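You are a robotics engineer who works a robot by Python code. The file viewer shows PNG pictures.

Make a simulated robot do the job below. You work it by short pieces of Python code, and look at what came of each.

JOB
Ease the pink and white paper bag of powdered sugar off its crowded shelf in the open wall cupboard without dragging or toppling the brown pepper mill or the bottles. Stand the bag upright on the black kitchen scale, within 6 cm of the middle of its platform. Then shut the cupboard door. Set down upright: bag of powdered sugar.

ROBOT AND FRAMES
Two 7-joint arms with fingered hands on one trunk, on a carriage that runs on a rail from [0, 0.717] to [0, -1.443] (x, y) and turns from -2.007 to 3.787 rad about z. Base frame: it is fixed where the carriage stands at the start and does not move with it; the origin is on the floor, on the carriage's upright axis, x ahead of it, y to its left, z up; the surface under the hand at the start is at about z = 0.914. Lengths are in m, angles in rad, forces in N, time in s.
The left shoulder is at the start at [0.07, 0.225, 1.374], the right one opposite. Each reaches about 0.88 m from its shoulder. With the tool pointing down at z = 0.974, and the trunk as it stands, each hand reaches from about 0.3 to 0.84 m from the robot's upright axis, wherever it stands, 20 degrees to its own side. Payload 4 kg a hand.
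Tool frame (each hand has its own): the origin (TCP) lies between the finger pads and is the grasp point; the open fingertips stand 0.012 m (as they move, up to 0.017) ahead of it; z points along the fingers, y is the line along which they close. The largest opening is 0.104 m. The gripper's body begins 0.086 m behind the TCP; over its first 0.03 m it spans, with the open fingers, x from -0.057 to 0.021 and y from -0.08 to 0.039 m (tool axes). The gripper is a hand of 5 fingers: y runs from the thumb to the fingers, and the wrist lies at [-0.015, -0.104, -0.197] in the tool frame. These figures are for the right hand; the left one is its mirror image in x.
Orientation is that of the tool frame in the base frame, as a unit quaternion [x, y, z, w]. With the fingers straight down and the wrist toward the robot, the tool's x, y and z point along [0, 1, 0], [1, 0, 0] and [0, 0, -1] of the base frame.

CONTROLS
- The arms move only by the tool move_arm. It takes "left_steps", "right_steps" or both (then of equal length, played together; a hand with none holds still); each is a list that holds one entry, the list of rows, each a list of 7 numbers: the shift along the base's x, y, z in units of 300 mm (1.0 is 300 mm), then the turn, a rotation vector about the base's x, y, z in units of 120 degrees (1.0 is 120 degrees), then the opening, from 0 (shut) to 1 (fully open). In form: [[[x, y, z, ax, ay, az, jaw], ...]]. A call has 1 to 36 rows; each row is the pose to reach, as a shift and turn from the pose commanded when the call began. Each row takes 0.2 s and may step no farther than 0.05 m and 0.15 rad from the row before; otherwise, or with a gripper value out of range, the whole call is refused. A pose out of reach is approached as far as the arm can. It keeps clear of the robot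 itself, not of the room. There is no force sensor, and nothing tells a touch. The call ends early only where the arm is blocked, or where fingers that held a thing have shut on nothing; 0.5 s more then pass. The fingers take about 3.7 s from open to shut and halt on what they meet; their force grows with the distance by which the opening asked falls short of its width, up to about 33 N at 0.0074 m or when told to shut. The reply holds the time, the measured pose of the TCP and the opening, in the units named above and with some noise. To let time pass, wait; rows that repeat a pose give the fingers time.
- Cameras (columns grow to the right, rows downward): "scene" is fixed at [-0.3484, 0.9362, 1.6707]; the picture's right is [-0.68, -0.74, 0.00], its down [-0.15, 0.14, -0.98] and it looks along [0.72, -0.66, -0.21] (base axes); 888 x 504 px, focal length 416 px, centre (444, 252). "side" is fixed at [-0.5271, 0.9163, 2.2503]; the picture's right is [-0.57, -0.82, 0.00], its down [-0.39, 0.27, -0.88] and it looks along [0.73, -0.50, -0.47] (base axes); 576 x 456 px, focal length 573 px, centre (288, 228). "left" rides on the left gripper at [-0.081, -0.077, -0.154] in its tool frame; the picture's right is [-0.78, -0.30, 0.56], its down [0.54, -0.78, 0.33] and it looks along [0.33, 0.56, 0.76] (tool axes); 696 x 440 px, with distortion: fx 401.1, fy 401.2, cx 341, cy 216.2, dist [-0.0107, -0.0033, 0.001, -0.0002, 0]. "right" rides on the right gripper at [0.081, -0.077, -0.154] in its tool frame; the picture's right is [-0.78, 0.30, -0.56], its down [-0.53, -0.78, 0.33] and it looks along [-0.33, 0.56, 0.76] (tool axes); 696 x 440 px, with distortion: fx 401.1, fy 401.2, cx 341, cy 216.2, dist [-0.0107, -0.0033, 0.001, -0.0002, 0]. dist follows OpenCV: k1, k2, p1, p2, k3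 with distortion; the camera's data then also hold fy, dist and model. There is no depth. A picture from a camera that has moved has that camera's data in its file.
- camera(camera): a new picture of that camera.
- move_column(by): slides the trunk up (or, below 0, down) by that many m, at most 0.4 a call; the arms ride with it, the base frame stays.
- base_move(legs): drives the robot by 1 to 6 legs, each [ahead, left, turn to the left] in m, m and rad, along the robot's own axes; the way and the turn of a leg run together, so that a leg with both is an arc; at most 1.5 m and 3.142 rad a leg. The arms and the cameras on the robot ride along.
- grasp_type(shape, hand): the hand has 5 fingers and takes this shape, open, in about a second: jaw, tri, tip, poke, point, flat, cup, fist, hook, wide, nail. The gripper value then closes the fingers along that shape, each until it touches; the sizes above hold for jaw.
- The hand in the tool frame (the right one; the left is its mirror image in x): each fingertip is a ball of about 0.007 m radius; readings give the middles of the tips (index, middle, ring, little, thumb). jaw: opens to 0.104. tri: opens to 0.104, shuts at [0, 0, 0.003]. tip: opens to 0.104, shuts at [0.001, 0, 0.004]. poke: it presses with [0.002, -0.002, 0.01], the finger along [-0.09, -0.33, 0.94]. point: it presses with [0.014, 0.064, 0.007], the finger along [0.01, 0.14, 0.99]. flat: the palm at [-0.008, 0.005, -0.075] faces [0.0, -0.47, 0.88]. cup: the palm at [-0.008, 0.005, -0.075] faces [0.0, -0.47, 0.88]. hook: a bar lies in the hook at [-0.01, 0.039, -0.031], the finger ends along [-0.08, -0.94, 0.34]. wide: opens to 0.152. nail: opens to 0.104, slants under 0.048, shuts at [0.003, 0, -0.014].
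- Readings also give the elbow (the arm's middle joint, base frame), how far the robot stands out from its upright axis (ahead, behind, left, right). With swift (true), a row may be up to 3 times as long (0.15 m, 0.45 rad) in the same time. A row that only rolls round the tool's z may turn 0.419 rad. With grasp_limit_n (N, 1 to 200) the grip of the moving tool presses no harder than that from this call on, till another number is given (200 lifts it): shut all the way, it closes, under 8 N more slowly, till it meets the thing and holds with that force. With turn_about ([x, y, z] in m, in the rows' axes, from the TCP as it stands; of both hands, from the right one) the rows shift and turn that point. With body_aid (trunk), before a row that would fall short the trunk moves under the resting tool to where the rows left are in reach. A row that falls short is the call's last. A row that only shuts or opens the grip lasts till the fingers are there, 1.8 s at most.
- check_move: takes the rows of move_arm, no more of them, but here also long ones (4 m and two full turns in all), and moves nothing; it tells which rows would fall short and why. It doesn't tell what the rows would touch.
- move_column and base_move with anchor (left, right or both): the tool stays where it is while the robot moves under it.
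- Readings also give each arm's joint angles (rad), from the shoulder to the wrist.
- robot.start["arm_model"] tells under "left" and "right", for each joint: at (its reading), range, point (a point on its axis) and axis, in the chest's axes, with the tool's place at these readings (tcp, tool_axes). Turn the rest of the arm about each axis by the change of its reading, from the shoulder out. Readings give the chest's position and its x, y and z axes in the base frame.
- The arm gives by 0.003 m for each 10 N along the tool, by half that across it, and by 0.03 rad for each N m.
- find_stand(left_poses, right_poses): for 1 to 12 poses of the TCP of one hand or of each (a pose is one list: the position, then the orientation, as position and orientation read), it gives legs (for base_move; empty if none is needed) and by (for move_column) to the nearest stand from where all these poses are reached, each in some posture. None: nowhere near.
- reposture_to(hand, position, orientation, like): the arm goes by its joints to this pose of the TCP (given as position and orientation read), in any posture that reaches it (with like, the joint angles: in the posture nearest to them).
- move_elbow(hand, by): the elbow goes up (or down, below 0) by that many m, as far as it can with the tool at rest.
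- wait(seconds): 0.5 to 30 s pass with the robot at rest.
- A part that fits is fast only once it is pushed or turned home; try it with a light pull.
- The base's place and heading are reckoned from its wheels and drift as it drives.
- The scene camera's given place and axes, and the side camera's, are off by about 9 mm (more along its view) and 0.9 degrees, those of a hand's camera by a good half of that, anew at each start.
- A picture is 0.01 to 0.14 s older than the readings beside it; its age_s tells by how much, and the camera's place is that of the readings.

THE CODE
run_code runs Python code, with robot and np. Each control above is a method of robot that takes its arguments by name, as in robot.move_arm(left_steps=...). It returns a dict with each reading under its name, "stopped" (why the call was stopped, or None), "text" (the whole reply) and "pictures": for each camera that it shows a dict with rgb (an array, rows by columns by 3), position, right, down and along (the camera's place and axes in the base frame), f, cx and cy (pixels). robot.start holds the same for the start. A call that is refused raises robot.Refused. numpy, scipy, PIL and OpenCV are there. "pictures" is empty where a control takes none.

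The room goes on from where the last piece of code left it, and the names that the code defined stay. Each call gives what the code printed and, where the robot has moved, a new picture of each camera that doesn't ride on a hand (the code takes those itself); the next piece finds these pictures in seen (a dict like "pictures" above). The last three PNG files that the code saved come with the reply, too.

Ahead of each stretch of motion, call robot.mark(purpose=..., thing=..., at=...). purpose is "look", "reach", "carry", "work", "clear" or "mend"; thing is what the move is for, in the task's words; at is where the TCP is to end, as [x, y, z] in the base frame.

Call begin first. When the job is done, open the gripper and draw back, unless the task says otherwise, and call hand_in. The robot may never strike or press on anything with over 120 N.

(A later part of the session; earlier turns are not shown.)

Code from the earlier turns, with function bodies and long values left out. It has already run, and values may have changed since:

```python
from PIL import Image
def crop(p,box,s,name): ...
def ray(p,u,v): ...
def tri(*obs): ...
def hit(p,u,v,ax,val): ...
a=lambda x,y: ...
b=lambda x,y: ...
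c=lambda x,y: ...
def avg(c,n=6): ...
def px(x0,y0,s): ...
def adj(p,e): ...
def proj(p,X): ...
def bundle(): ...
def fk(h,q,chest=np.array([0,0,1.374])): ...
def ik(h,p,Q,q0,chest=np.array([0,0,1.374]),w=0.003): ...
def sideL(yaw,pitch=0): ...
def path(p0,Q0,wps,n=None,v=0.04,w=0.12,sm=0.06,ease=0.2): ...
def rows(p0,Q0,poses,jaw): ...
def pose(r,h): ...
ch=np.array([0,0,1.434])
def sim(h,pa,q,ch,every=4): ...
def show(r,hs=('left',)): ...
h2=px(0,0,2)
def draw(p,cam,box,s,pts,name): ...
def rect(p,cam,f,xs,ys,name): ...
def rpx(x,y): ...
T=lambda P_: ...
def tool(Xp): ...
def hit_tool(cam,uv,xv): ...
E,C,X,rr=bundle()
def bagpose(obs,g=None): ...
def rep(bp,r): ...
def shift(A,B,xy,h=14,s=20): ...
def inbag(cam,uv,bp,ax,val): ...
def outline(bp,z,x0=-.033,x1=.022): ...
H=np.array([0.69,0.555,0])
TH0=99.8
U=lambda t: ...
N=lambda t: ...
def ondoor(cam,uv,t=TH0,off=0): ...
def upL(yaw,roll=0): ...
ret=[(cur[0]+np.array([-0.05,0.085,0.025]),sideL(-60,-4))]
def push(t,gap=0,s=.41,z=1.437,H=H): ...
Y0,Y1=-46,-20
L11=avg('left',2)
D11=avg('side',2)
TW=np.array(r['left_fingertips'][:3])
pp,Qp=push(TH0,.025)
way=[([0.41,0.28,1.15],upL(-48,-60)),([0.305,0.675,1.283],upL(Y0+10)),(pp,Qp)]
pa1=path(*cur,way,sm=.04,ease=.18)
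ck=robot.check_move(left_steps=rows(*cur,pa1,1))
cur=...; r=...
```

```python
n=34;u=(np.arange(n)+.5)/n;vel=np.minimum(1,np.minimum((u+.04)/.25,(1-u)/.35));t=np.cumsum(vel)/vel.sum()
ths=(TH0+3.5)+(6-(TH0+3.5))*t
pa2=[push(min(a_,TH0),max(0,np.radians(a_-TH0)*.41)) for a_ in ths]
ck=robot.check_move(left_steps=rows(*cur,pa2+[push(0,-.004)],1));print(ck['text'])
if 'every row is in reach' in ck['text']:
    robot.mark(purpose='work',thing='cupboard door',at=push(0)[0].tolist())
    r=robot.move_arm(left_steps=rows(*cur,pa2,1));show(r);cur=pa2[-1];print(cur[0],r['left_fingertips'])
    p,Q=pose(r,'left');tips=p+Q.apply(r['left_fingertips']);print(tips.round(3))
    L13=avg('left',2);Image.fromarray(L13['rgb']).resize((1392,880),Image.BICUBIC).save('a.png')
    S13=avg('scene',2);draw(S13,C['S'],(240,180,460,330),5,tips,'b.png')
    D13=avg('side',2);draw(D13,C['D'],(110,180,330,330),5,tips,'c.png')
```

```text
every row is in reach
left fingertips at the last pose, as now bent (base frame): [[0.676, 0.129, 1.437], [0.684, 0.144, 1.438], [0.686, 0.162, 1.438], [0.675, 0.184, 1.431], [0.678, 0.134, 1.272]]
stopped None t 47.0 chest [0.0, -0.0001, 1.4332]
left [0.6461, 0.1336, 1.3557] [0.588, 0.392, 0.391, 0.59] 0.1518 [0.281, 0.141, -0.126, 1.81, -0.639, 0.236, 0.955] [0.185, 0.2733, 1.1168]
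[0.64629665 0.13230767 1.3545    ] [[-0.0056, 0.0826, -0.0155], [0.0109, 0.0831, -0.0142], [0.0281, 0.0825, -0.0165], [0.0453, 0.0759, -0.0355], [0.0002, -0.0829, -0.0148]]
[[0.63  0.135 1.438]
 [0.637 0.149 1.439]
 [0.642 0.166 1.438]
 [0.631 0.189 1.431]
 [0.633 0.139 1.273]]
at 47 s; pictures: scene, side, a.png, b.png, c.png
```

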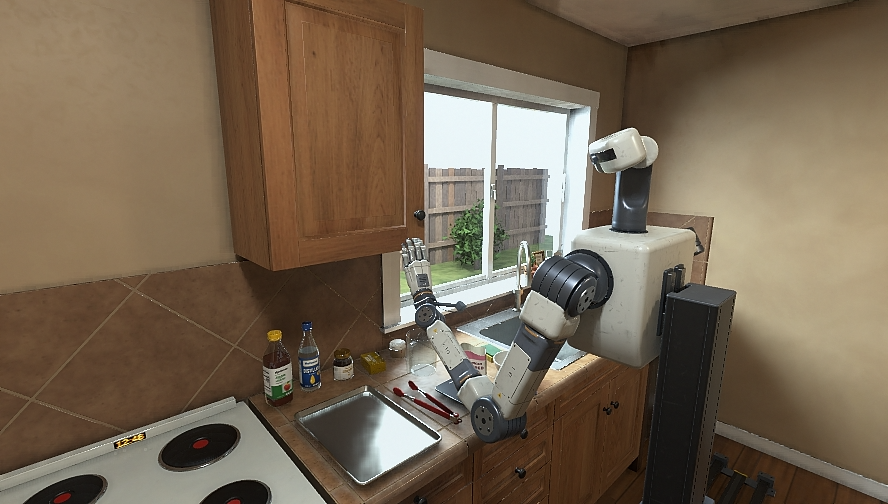

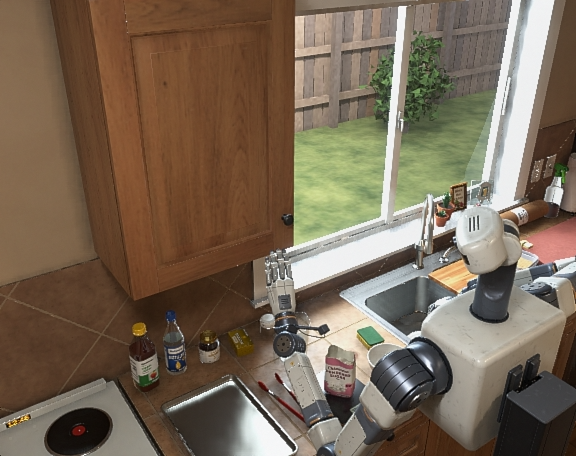

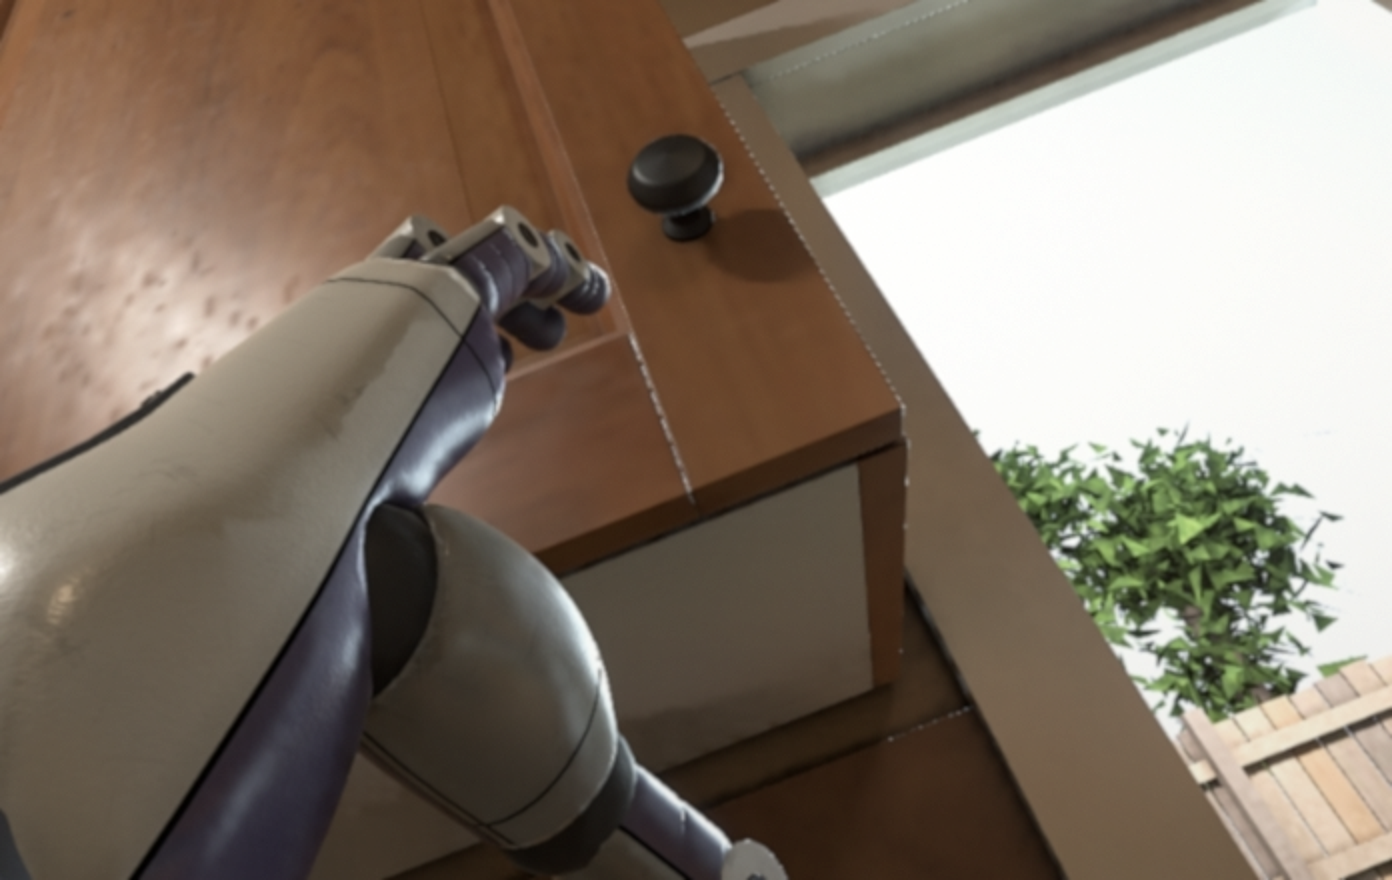

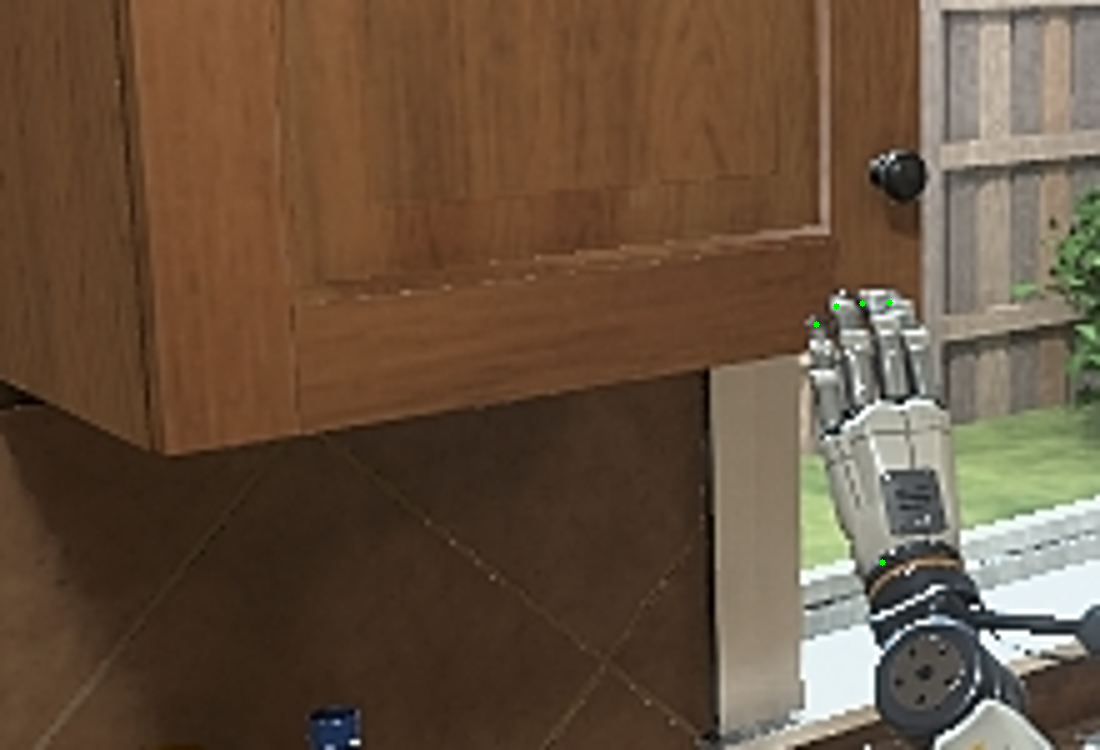

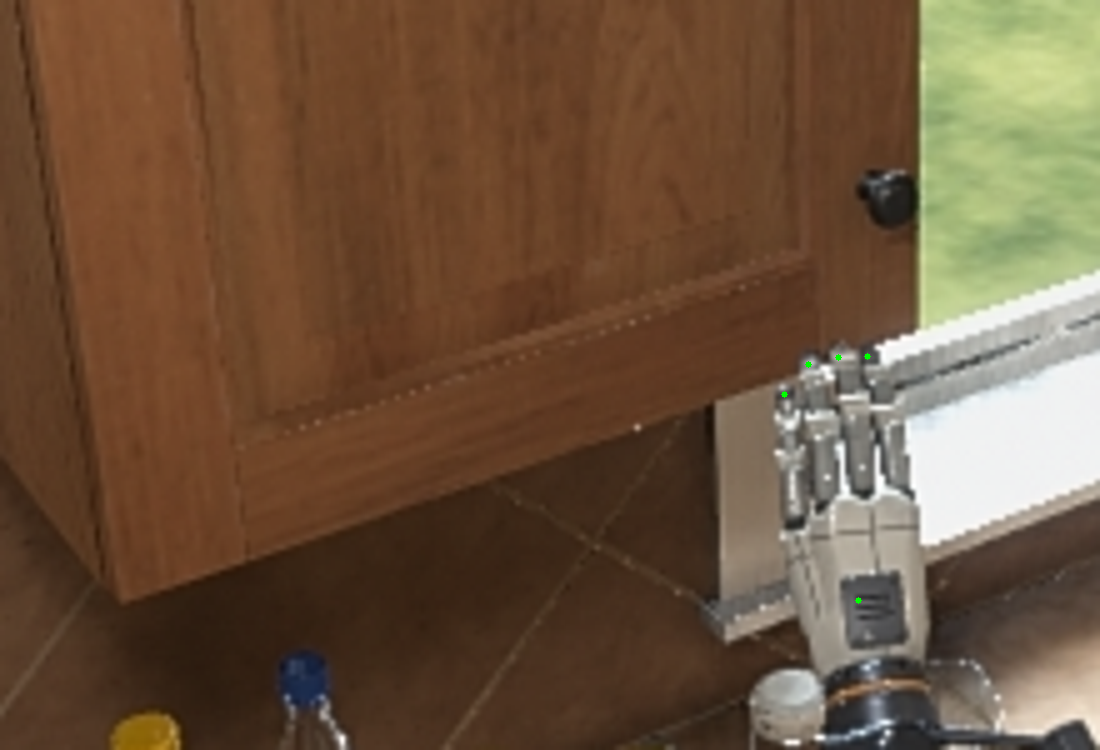

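```python
c13=adj(L13,E['L'])
for n,xy in [('outer free',(903,406)),('inner free',(904,437)),('carcass free',(905,443)),('outer mid',(540,552)),('inner mid',(562,574)),('carcass mid',(563,578))]:
    print(n,hit(c13,*h2(*xy),2,1.401))
a13=px(240,180,5);b13=px(110,180,5)
print('hinge-side outer corner',tri((C['S'],*a13(167,457)),(C['D'],*b13(124,603))))
print('knob',tri((C['S'],*a13(903,175)),(C['D'],*b13(891,198))))
rect(L13,c13,lambda y,x:np.stack([x,y,0*x+1.401],-1),np.linspace(.18,.04,1120),np.linspace(.67,.74,560),'a.png');
```

```text
outer free [0.6878 0.0599 1.401 ]
inner free [0.7066 0.0593 1.401 ]
carcass free [0.7108 0.0589 1.401 ]
outer mid [0.688  0.1772 1.401 ]
inner mid [0.7067 0.1769 1.401 ]
carcass mid [0.7095 0.1777 1.401 ]
hinge-side outer corner (array([0.6918, 0.5518, 1.3996]), [0.001, 0.001])
knob (array([0.6672, 0.093 , 1.5104]), [0.0004, 0.0004])
at 47 s; pictures: a.png
```

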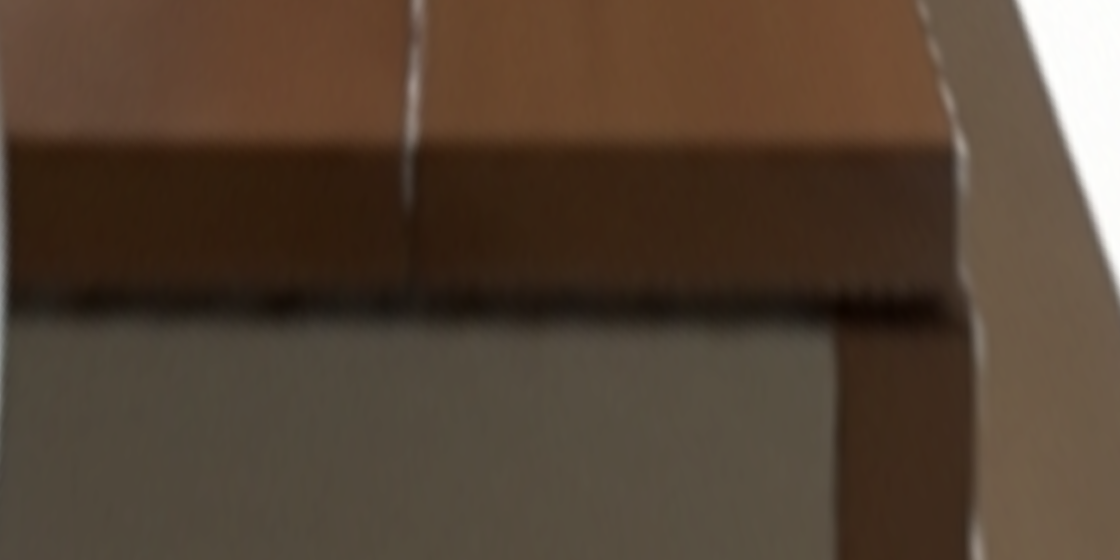

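```python
tg=(np.array([0.50,0.30,1.32]),cur[1])
pa=path(*cur,[tg],n=8,ease=.3)
ck=robot.check_move(left_steps=rows(*cur,pa,1));print(ck['text'])
if 'every row is in reach' in ck['text']:
    robot.mark(purpose='clear',thing='cupboard door',at=tg[0].tolist())
    r=robot.move_arm(left_steps=rows(*cur,pa,1));show(r,('left','right'));cur=tg
L14=avg('left',2);Image.fromarray(L14['rgb']).resize((1392,880),Image.BICUBIC).save('a.png')
c14=adj(L14,E['L'])
rect(L14,c14,lambda y,x:np.stack([x,y,0*x+1.401],-1),np.linspace(.36,.04,1280),np.linspace(.65,.76,440),'b.png')
S14=avg('scene',2);draw(S14,C['S'],(420,315,550,435),8,[[.515,-.007,.93]],'c.png')
```

```text
every row is in reach
left fingertips at the last pose, as now bent (base frame): [[0.483, 0.3, 1.404], [0.491, 0.315, 1.404], [0.494, 0.332, 1.404], [0.484, 0.355, 1.397], [0.485, 0.305, 1.238]]
stopped None t 49.1 chest [0.0001, -0.0002, 1.4336]
left [0.4976, 0.2998, 1.3182] [0.589, 0.392, 0.391, 0.589] 0.1518 [-0.218, 0.342, 0.335, 2.066, -0.471, 0.532, 1.15] [0.0216, 0.3437, 1.119]
right [0.4304, -0.3594, 1.0796] [0.707, 0.707, 0.0, 0.0] 0.1038 [1.129, 1.511, -1.679, 2.203, -2.587, 0.768, -1.983] [0.1026, -0.5618, 1.4161]
at 49 s; pictures: scene, side, a.png, b.png, c.png
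```

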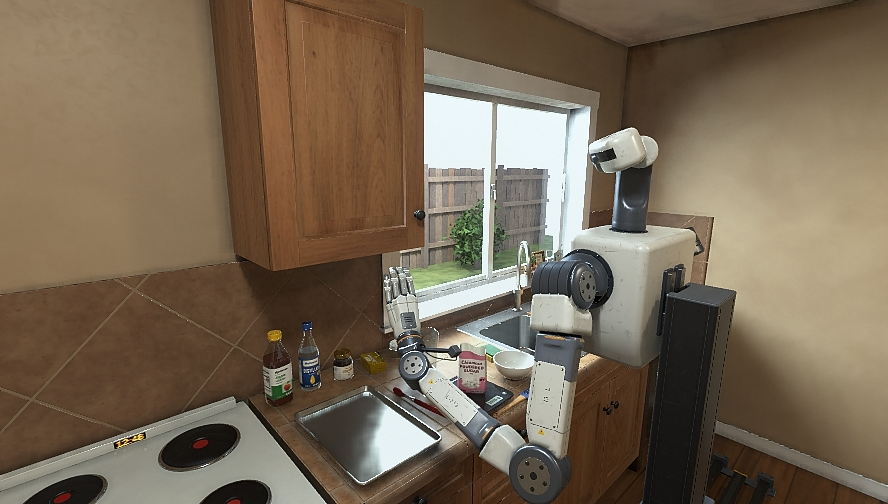

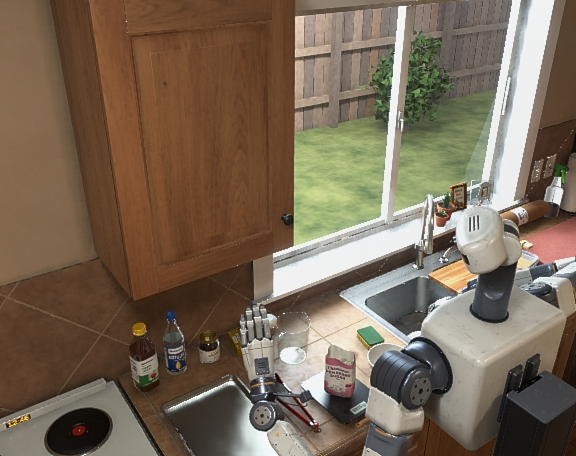

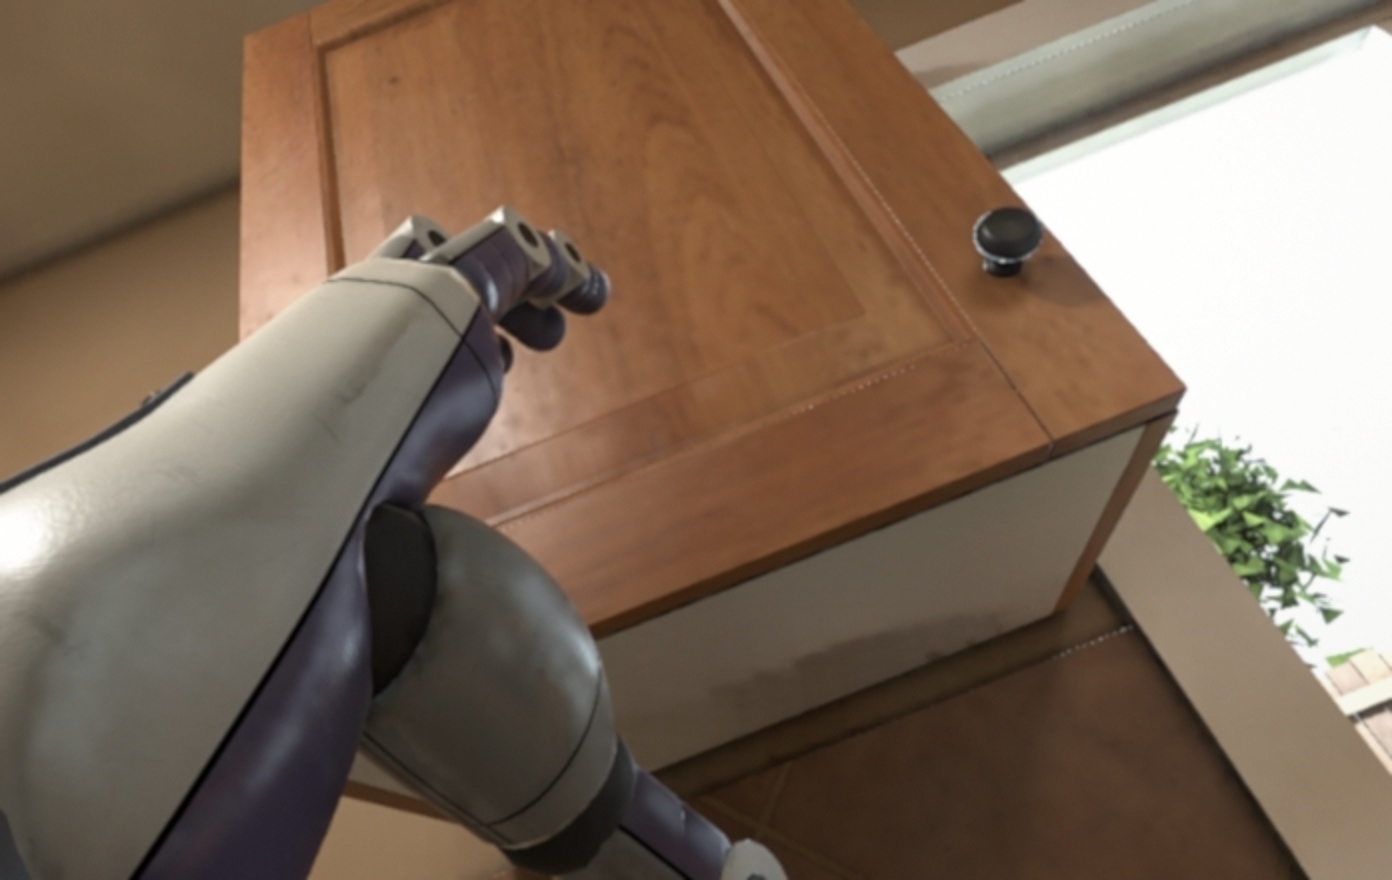

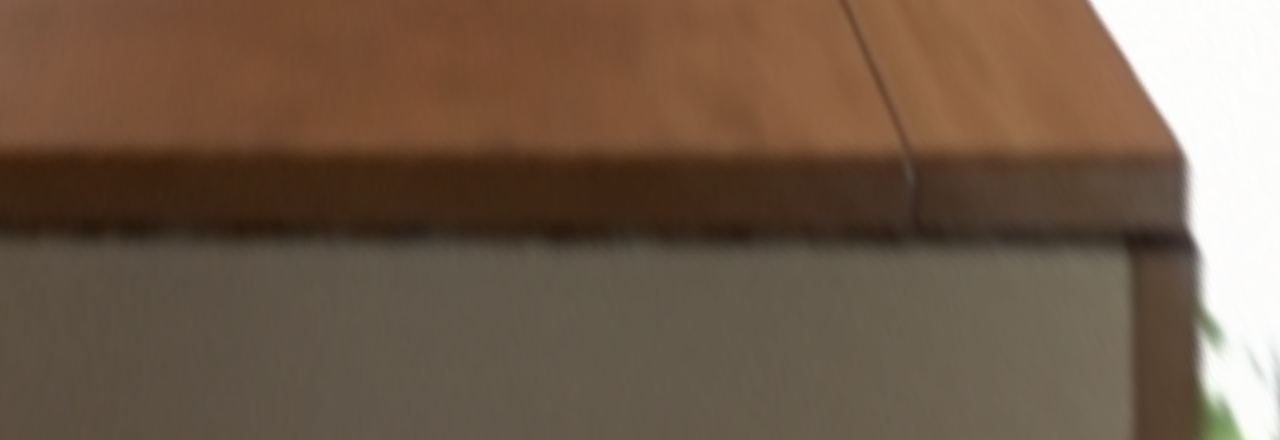

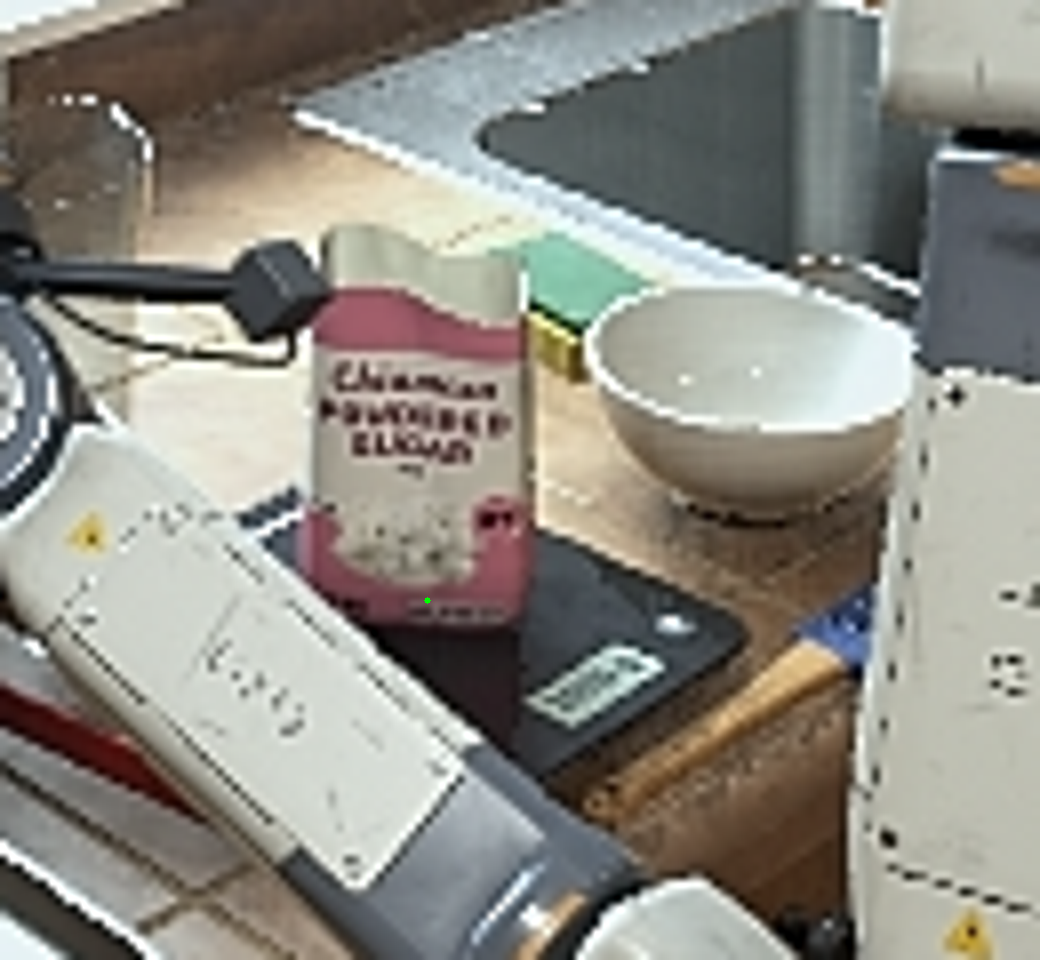

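Request:
hand_in()

```text
Handed in.
```

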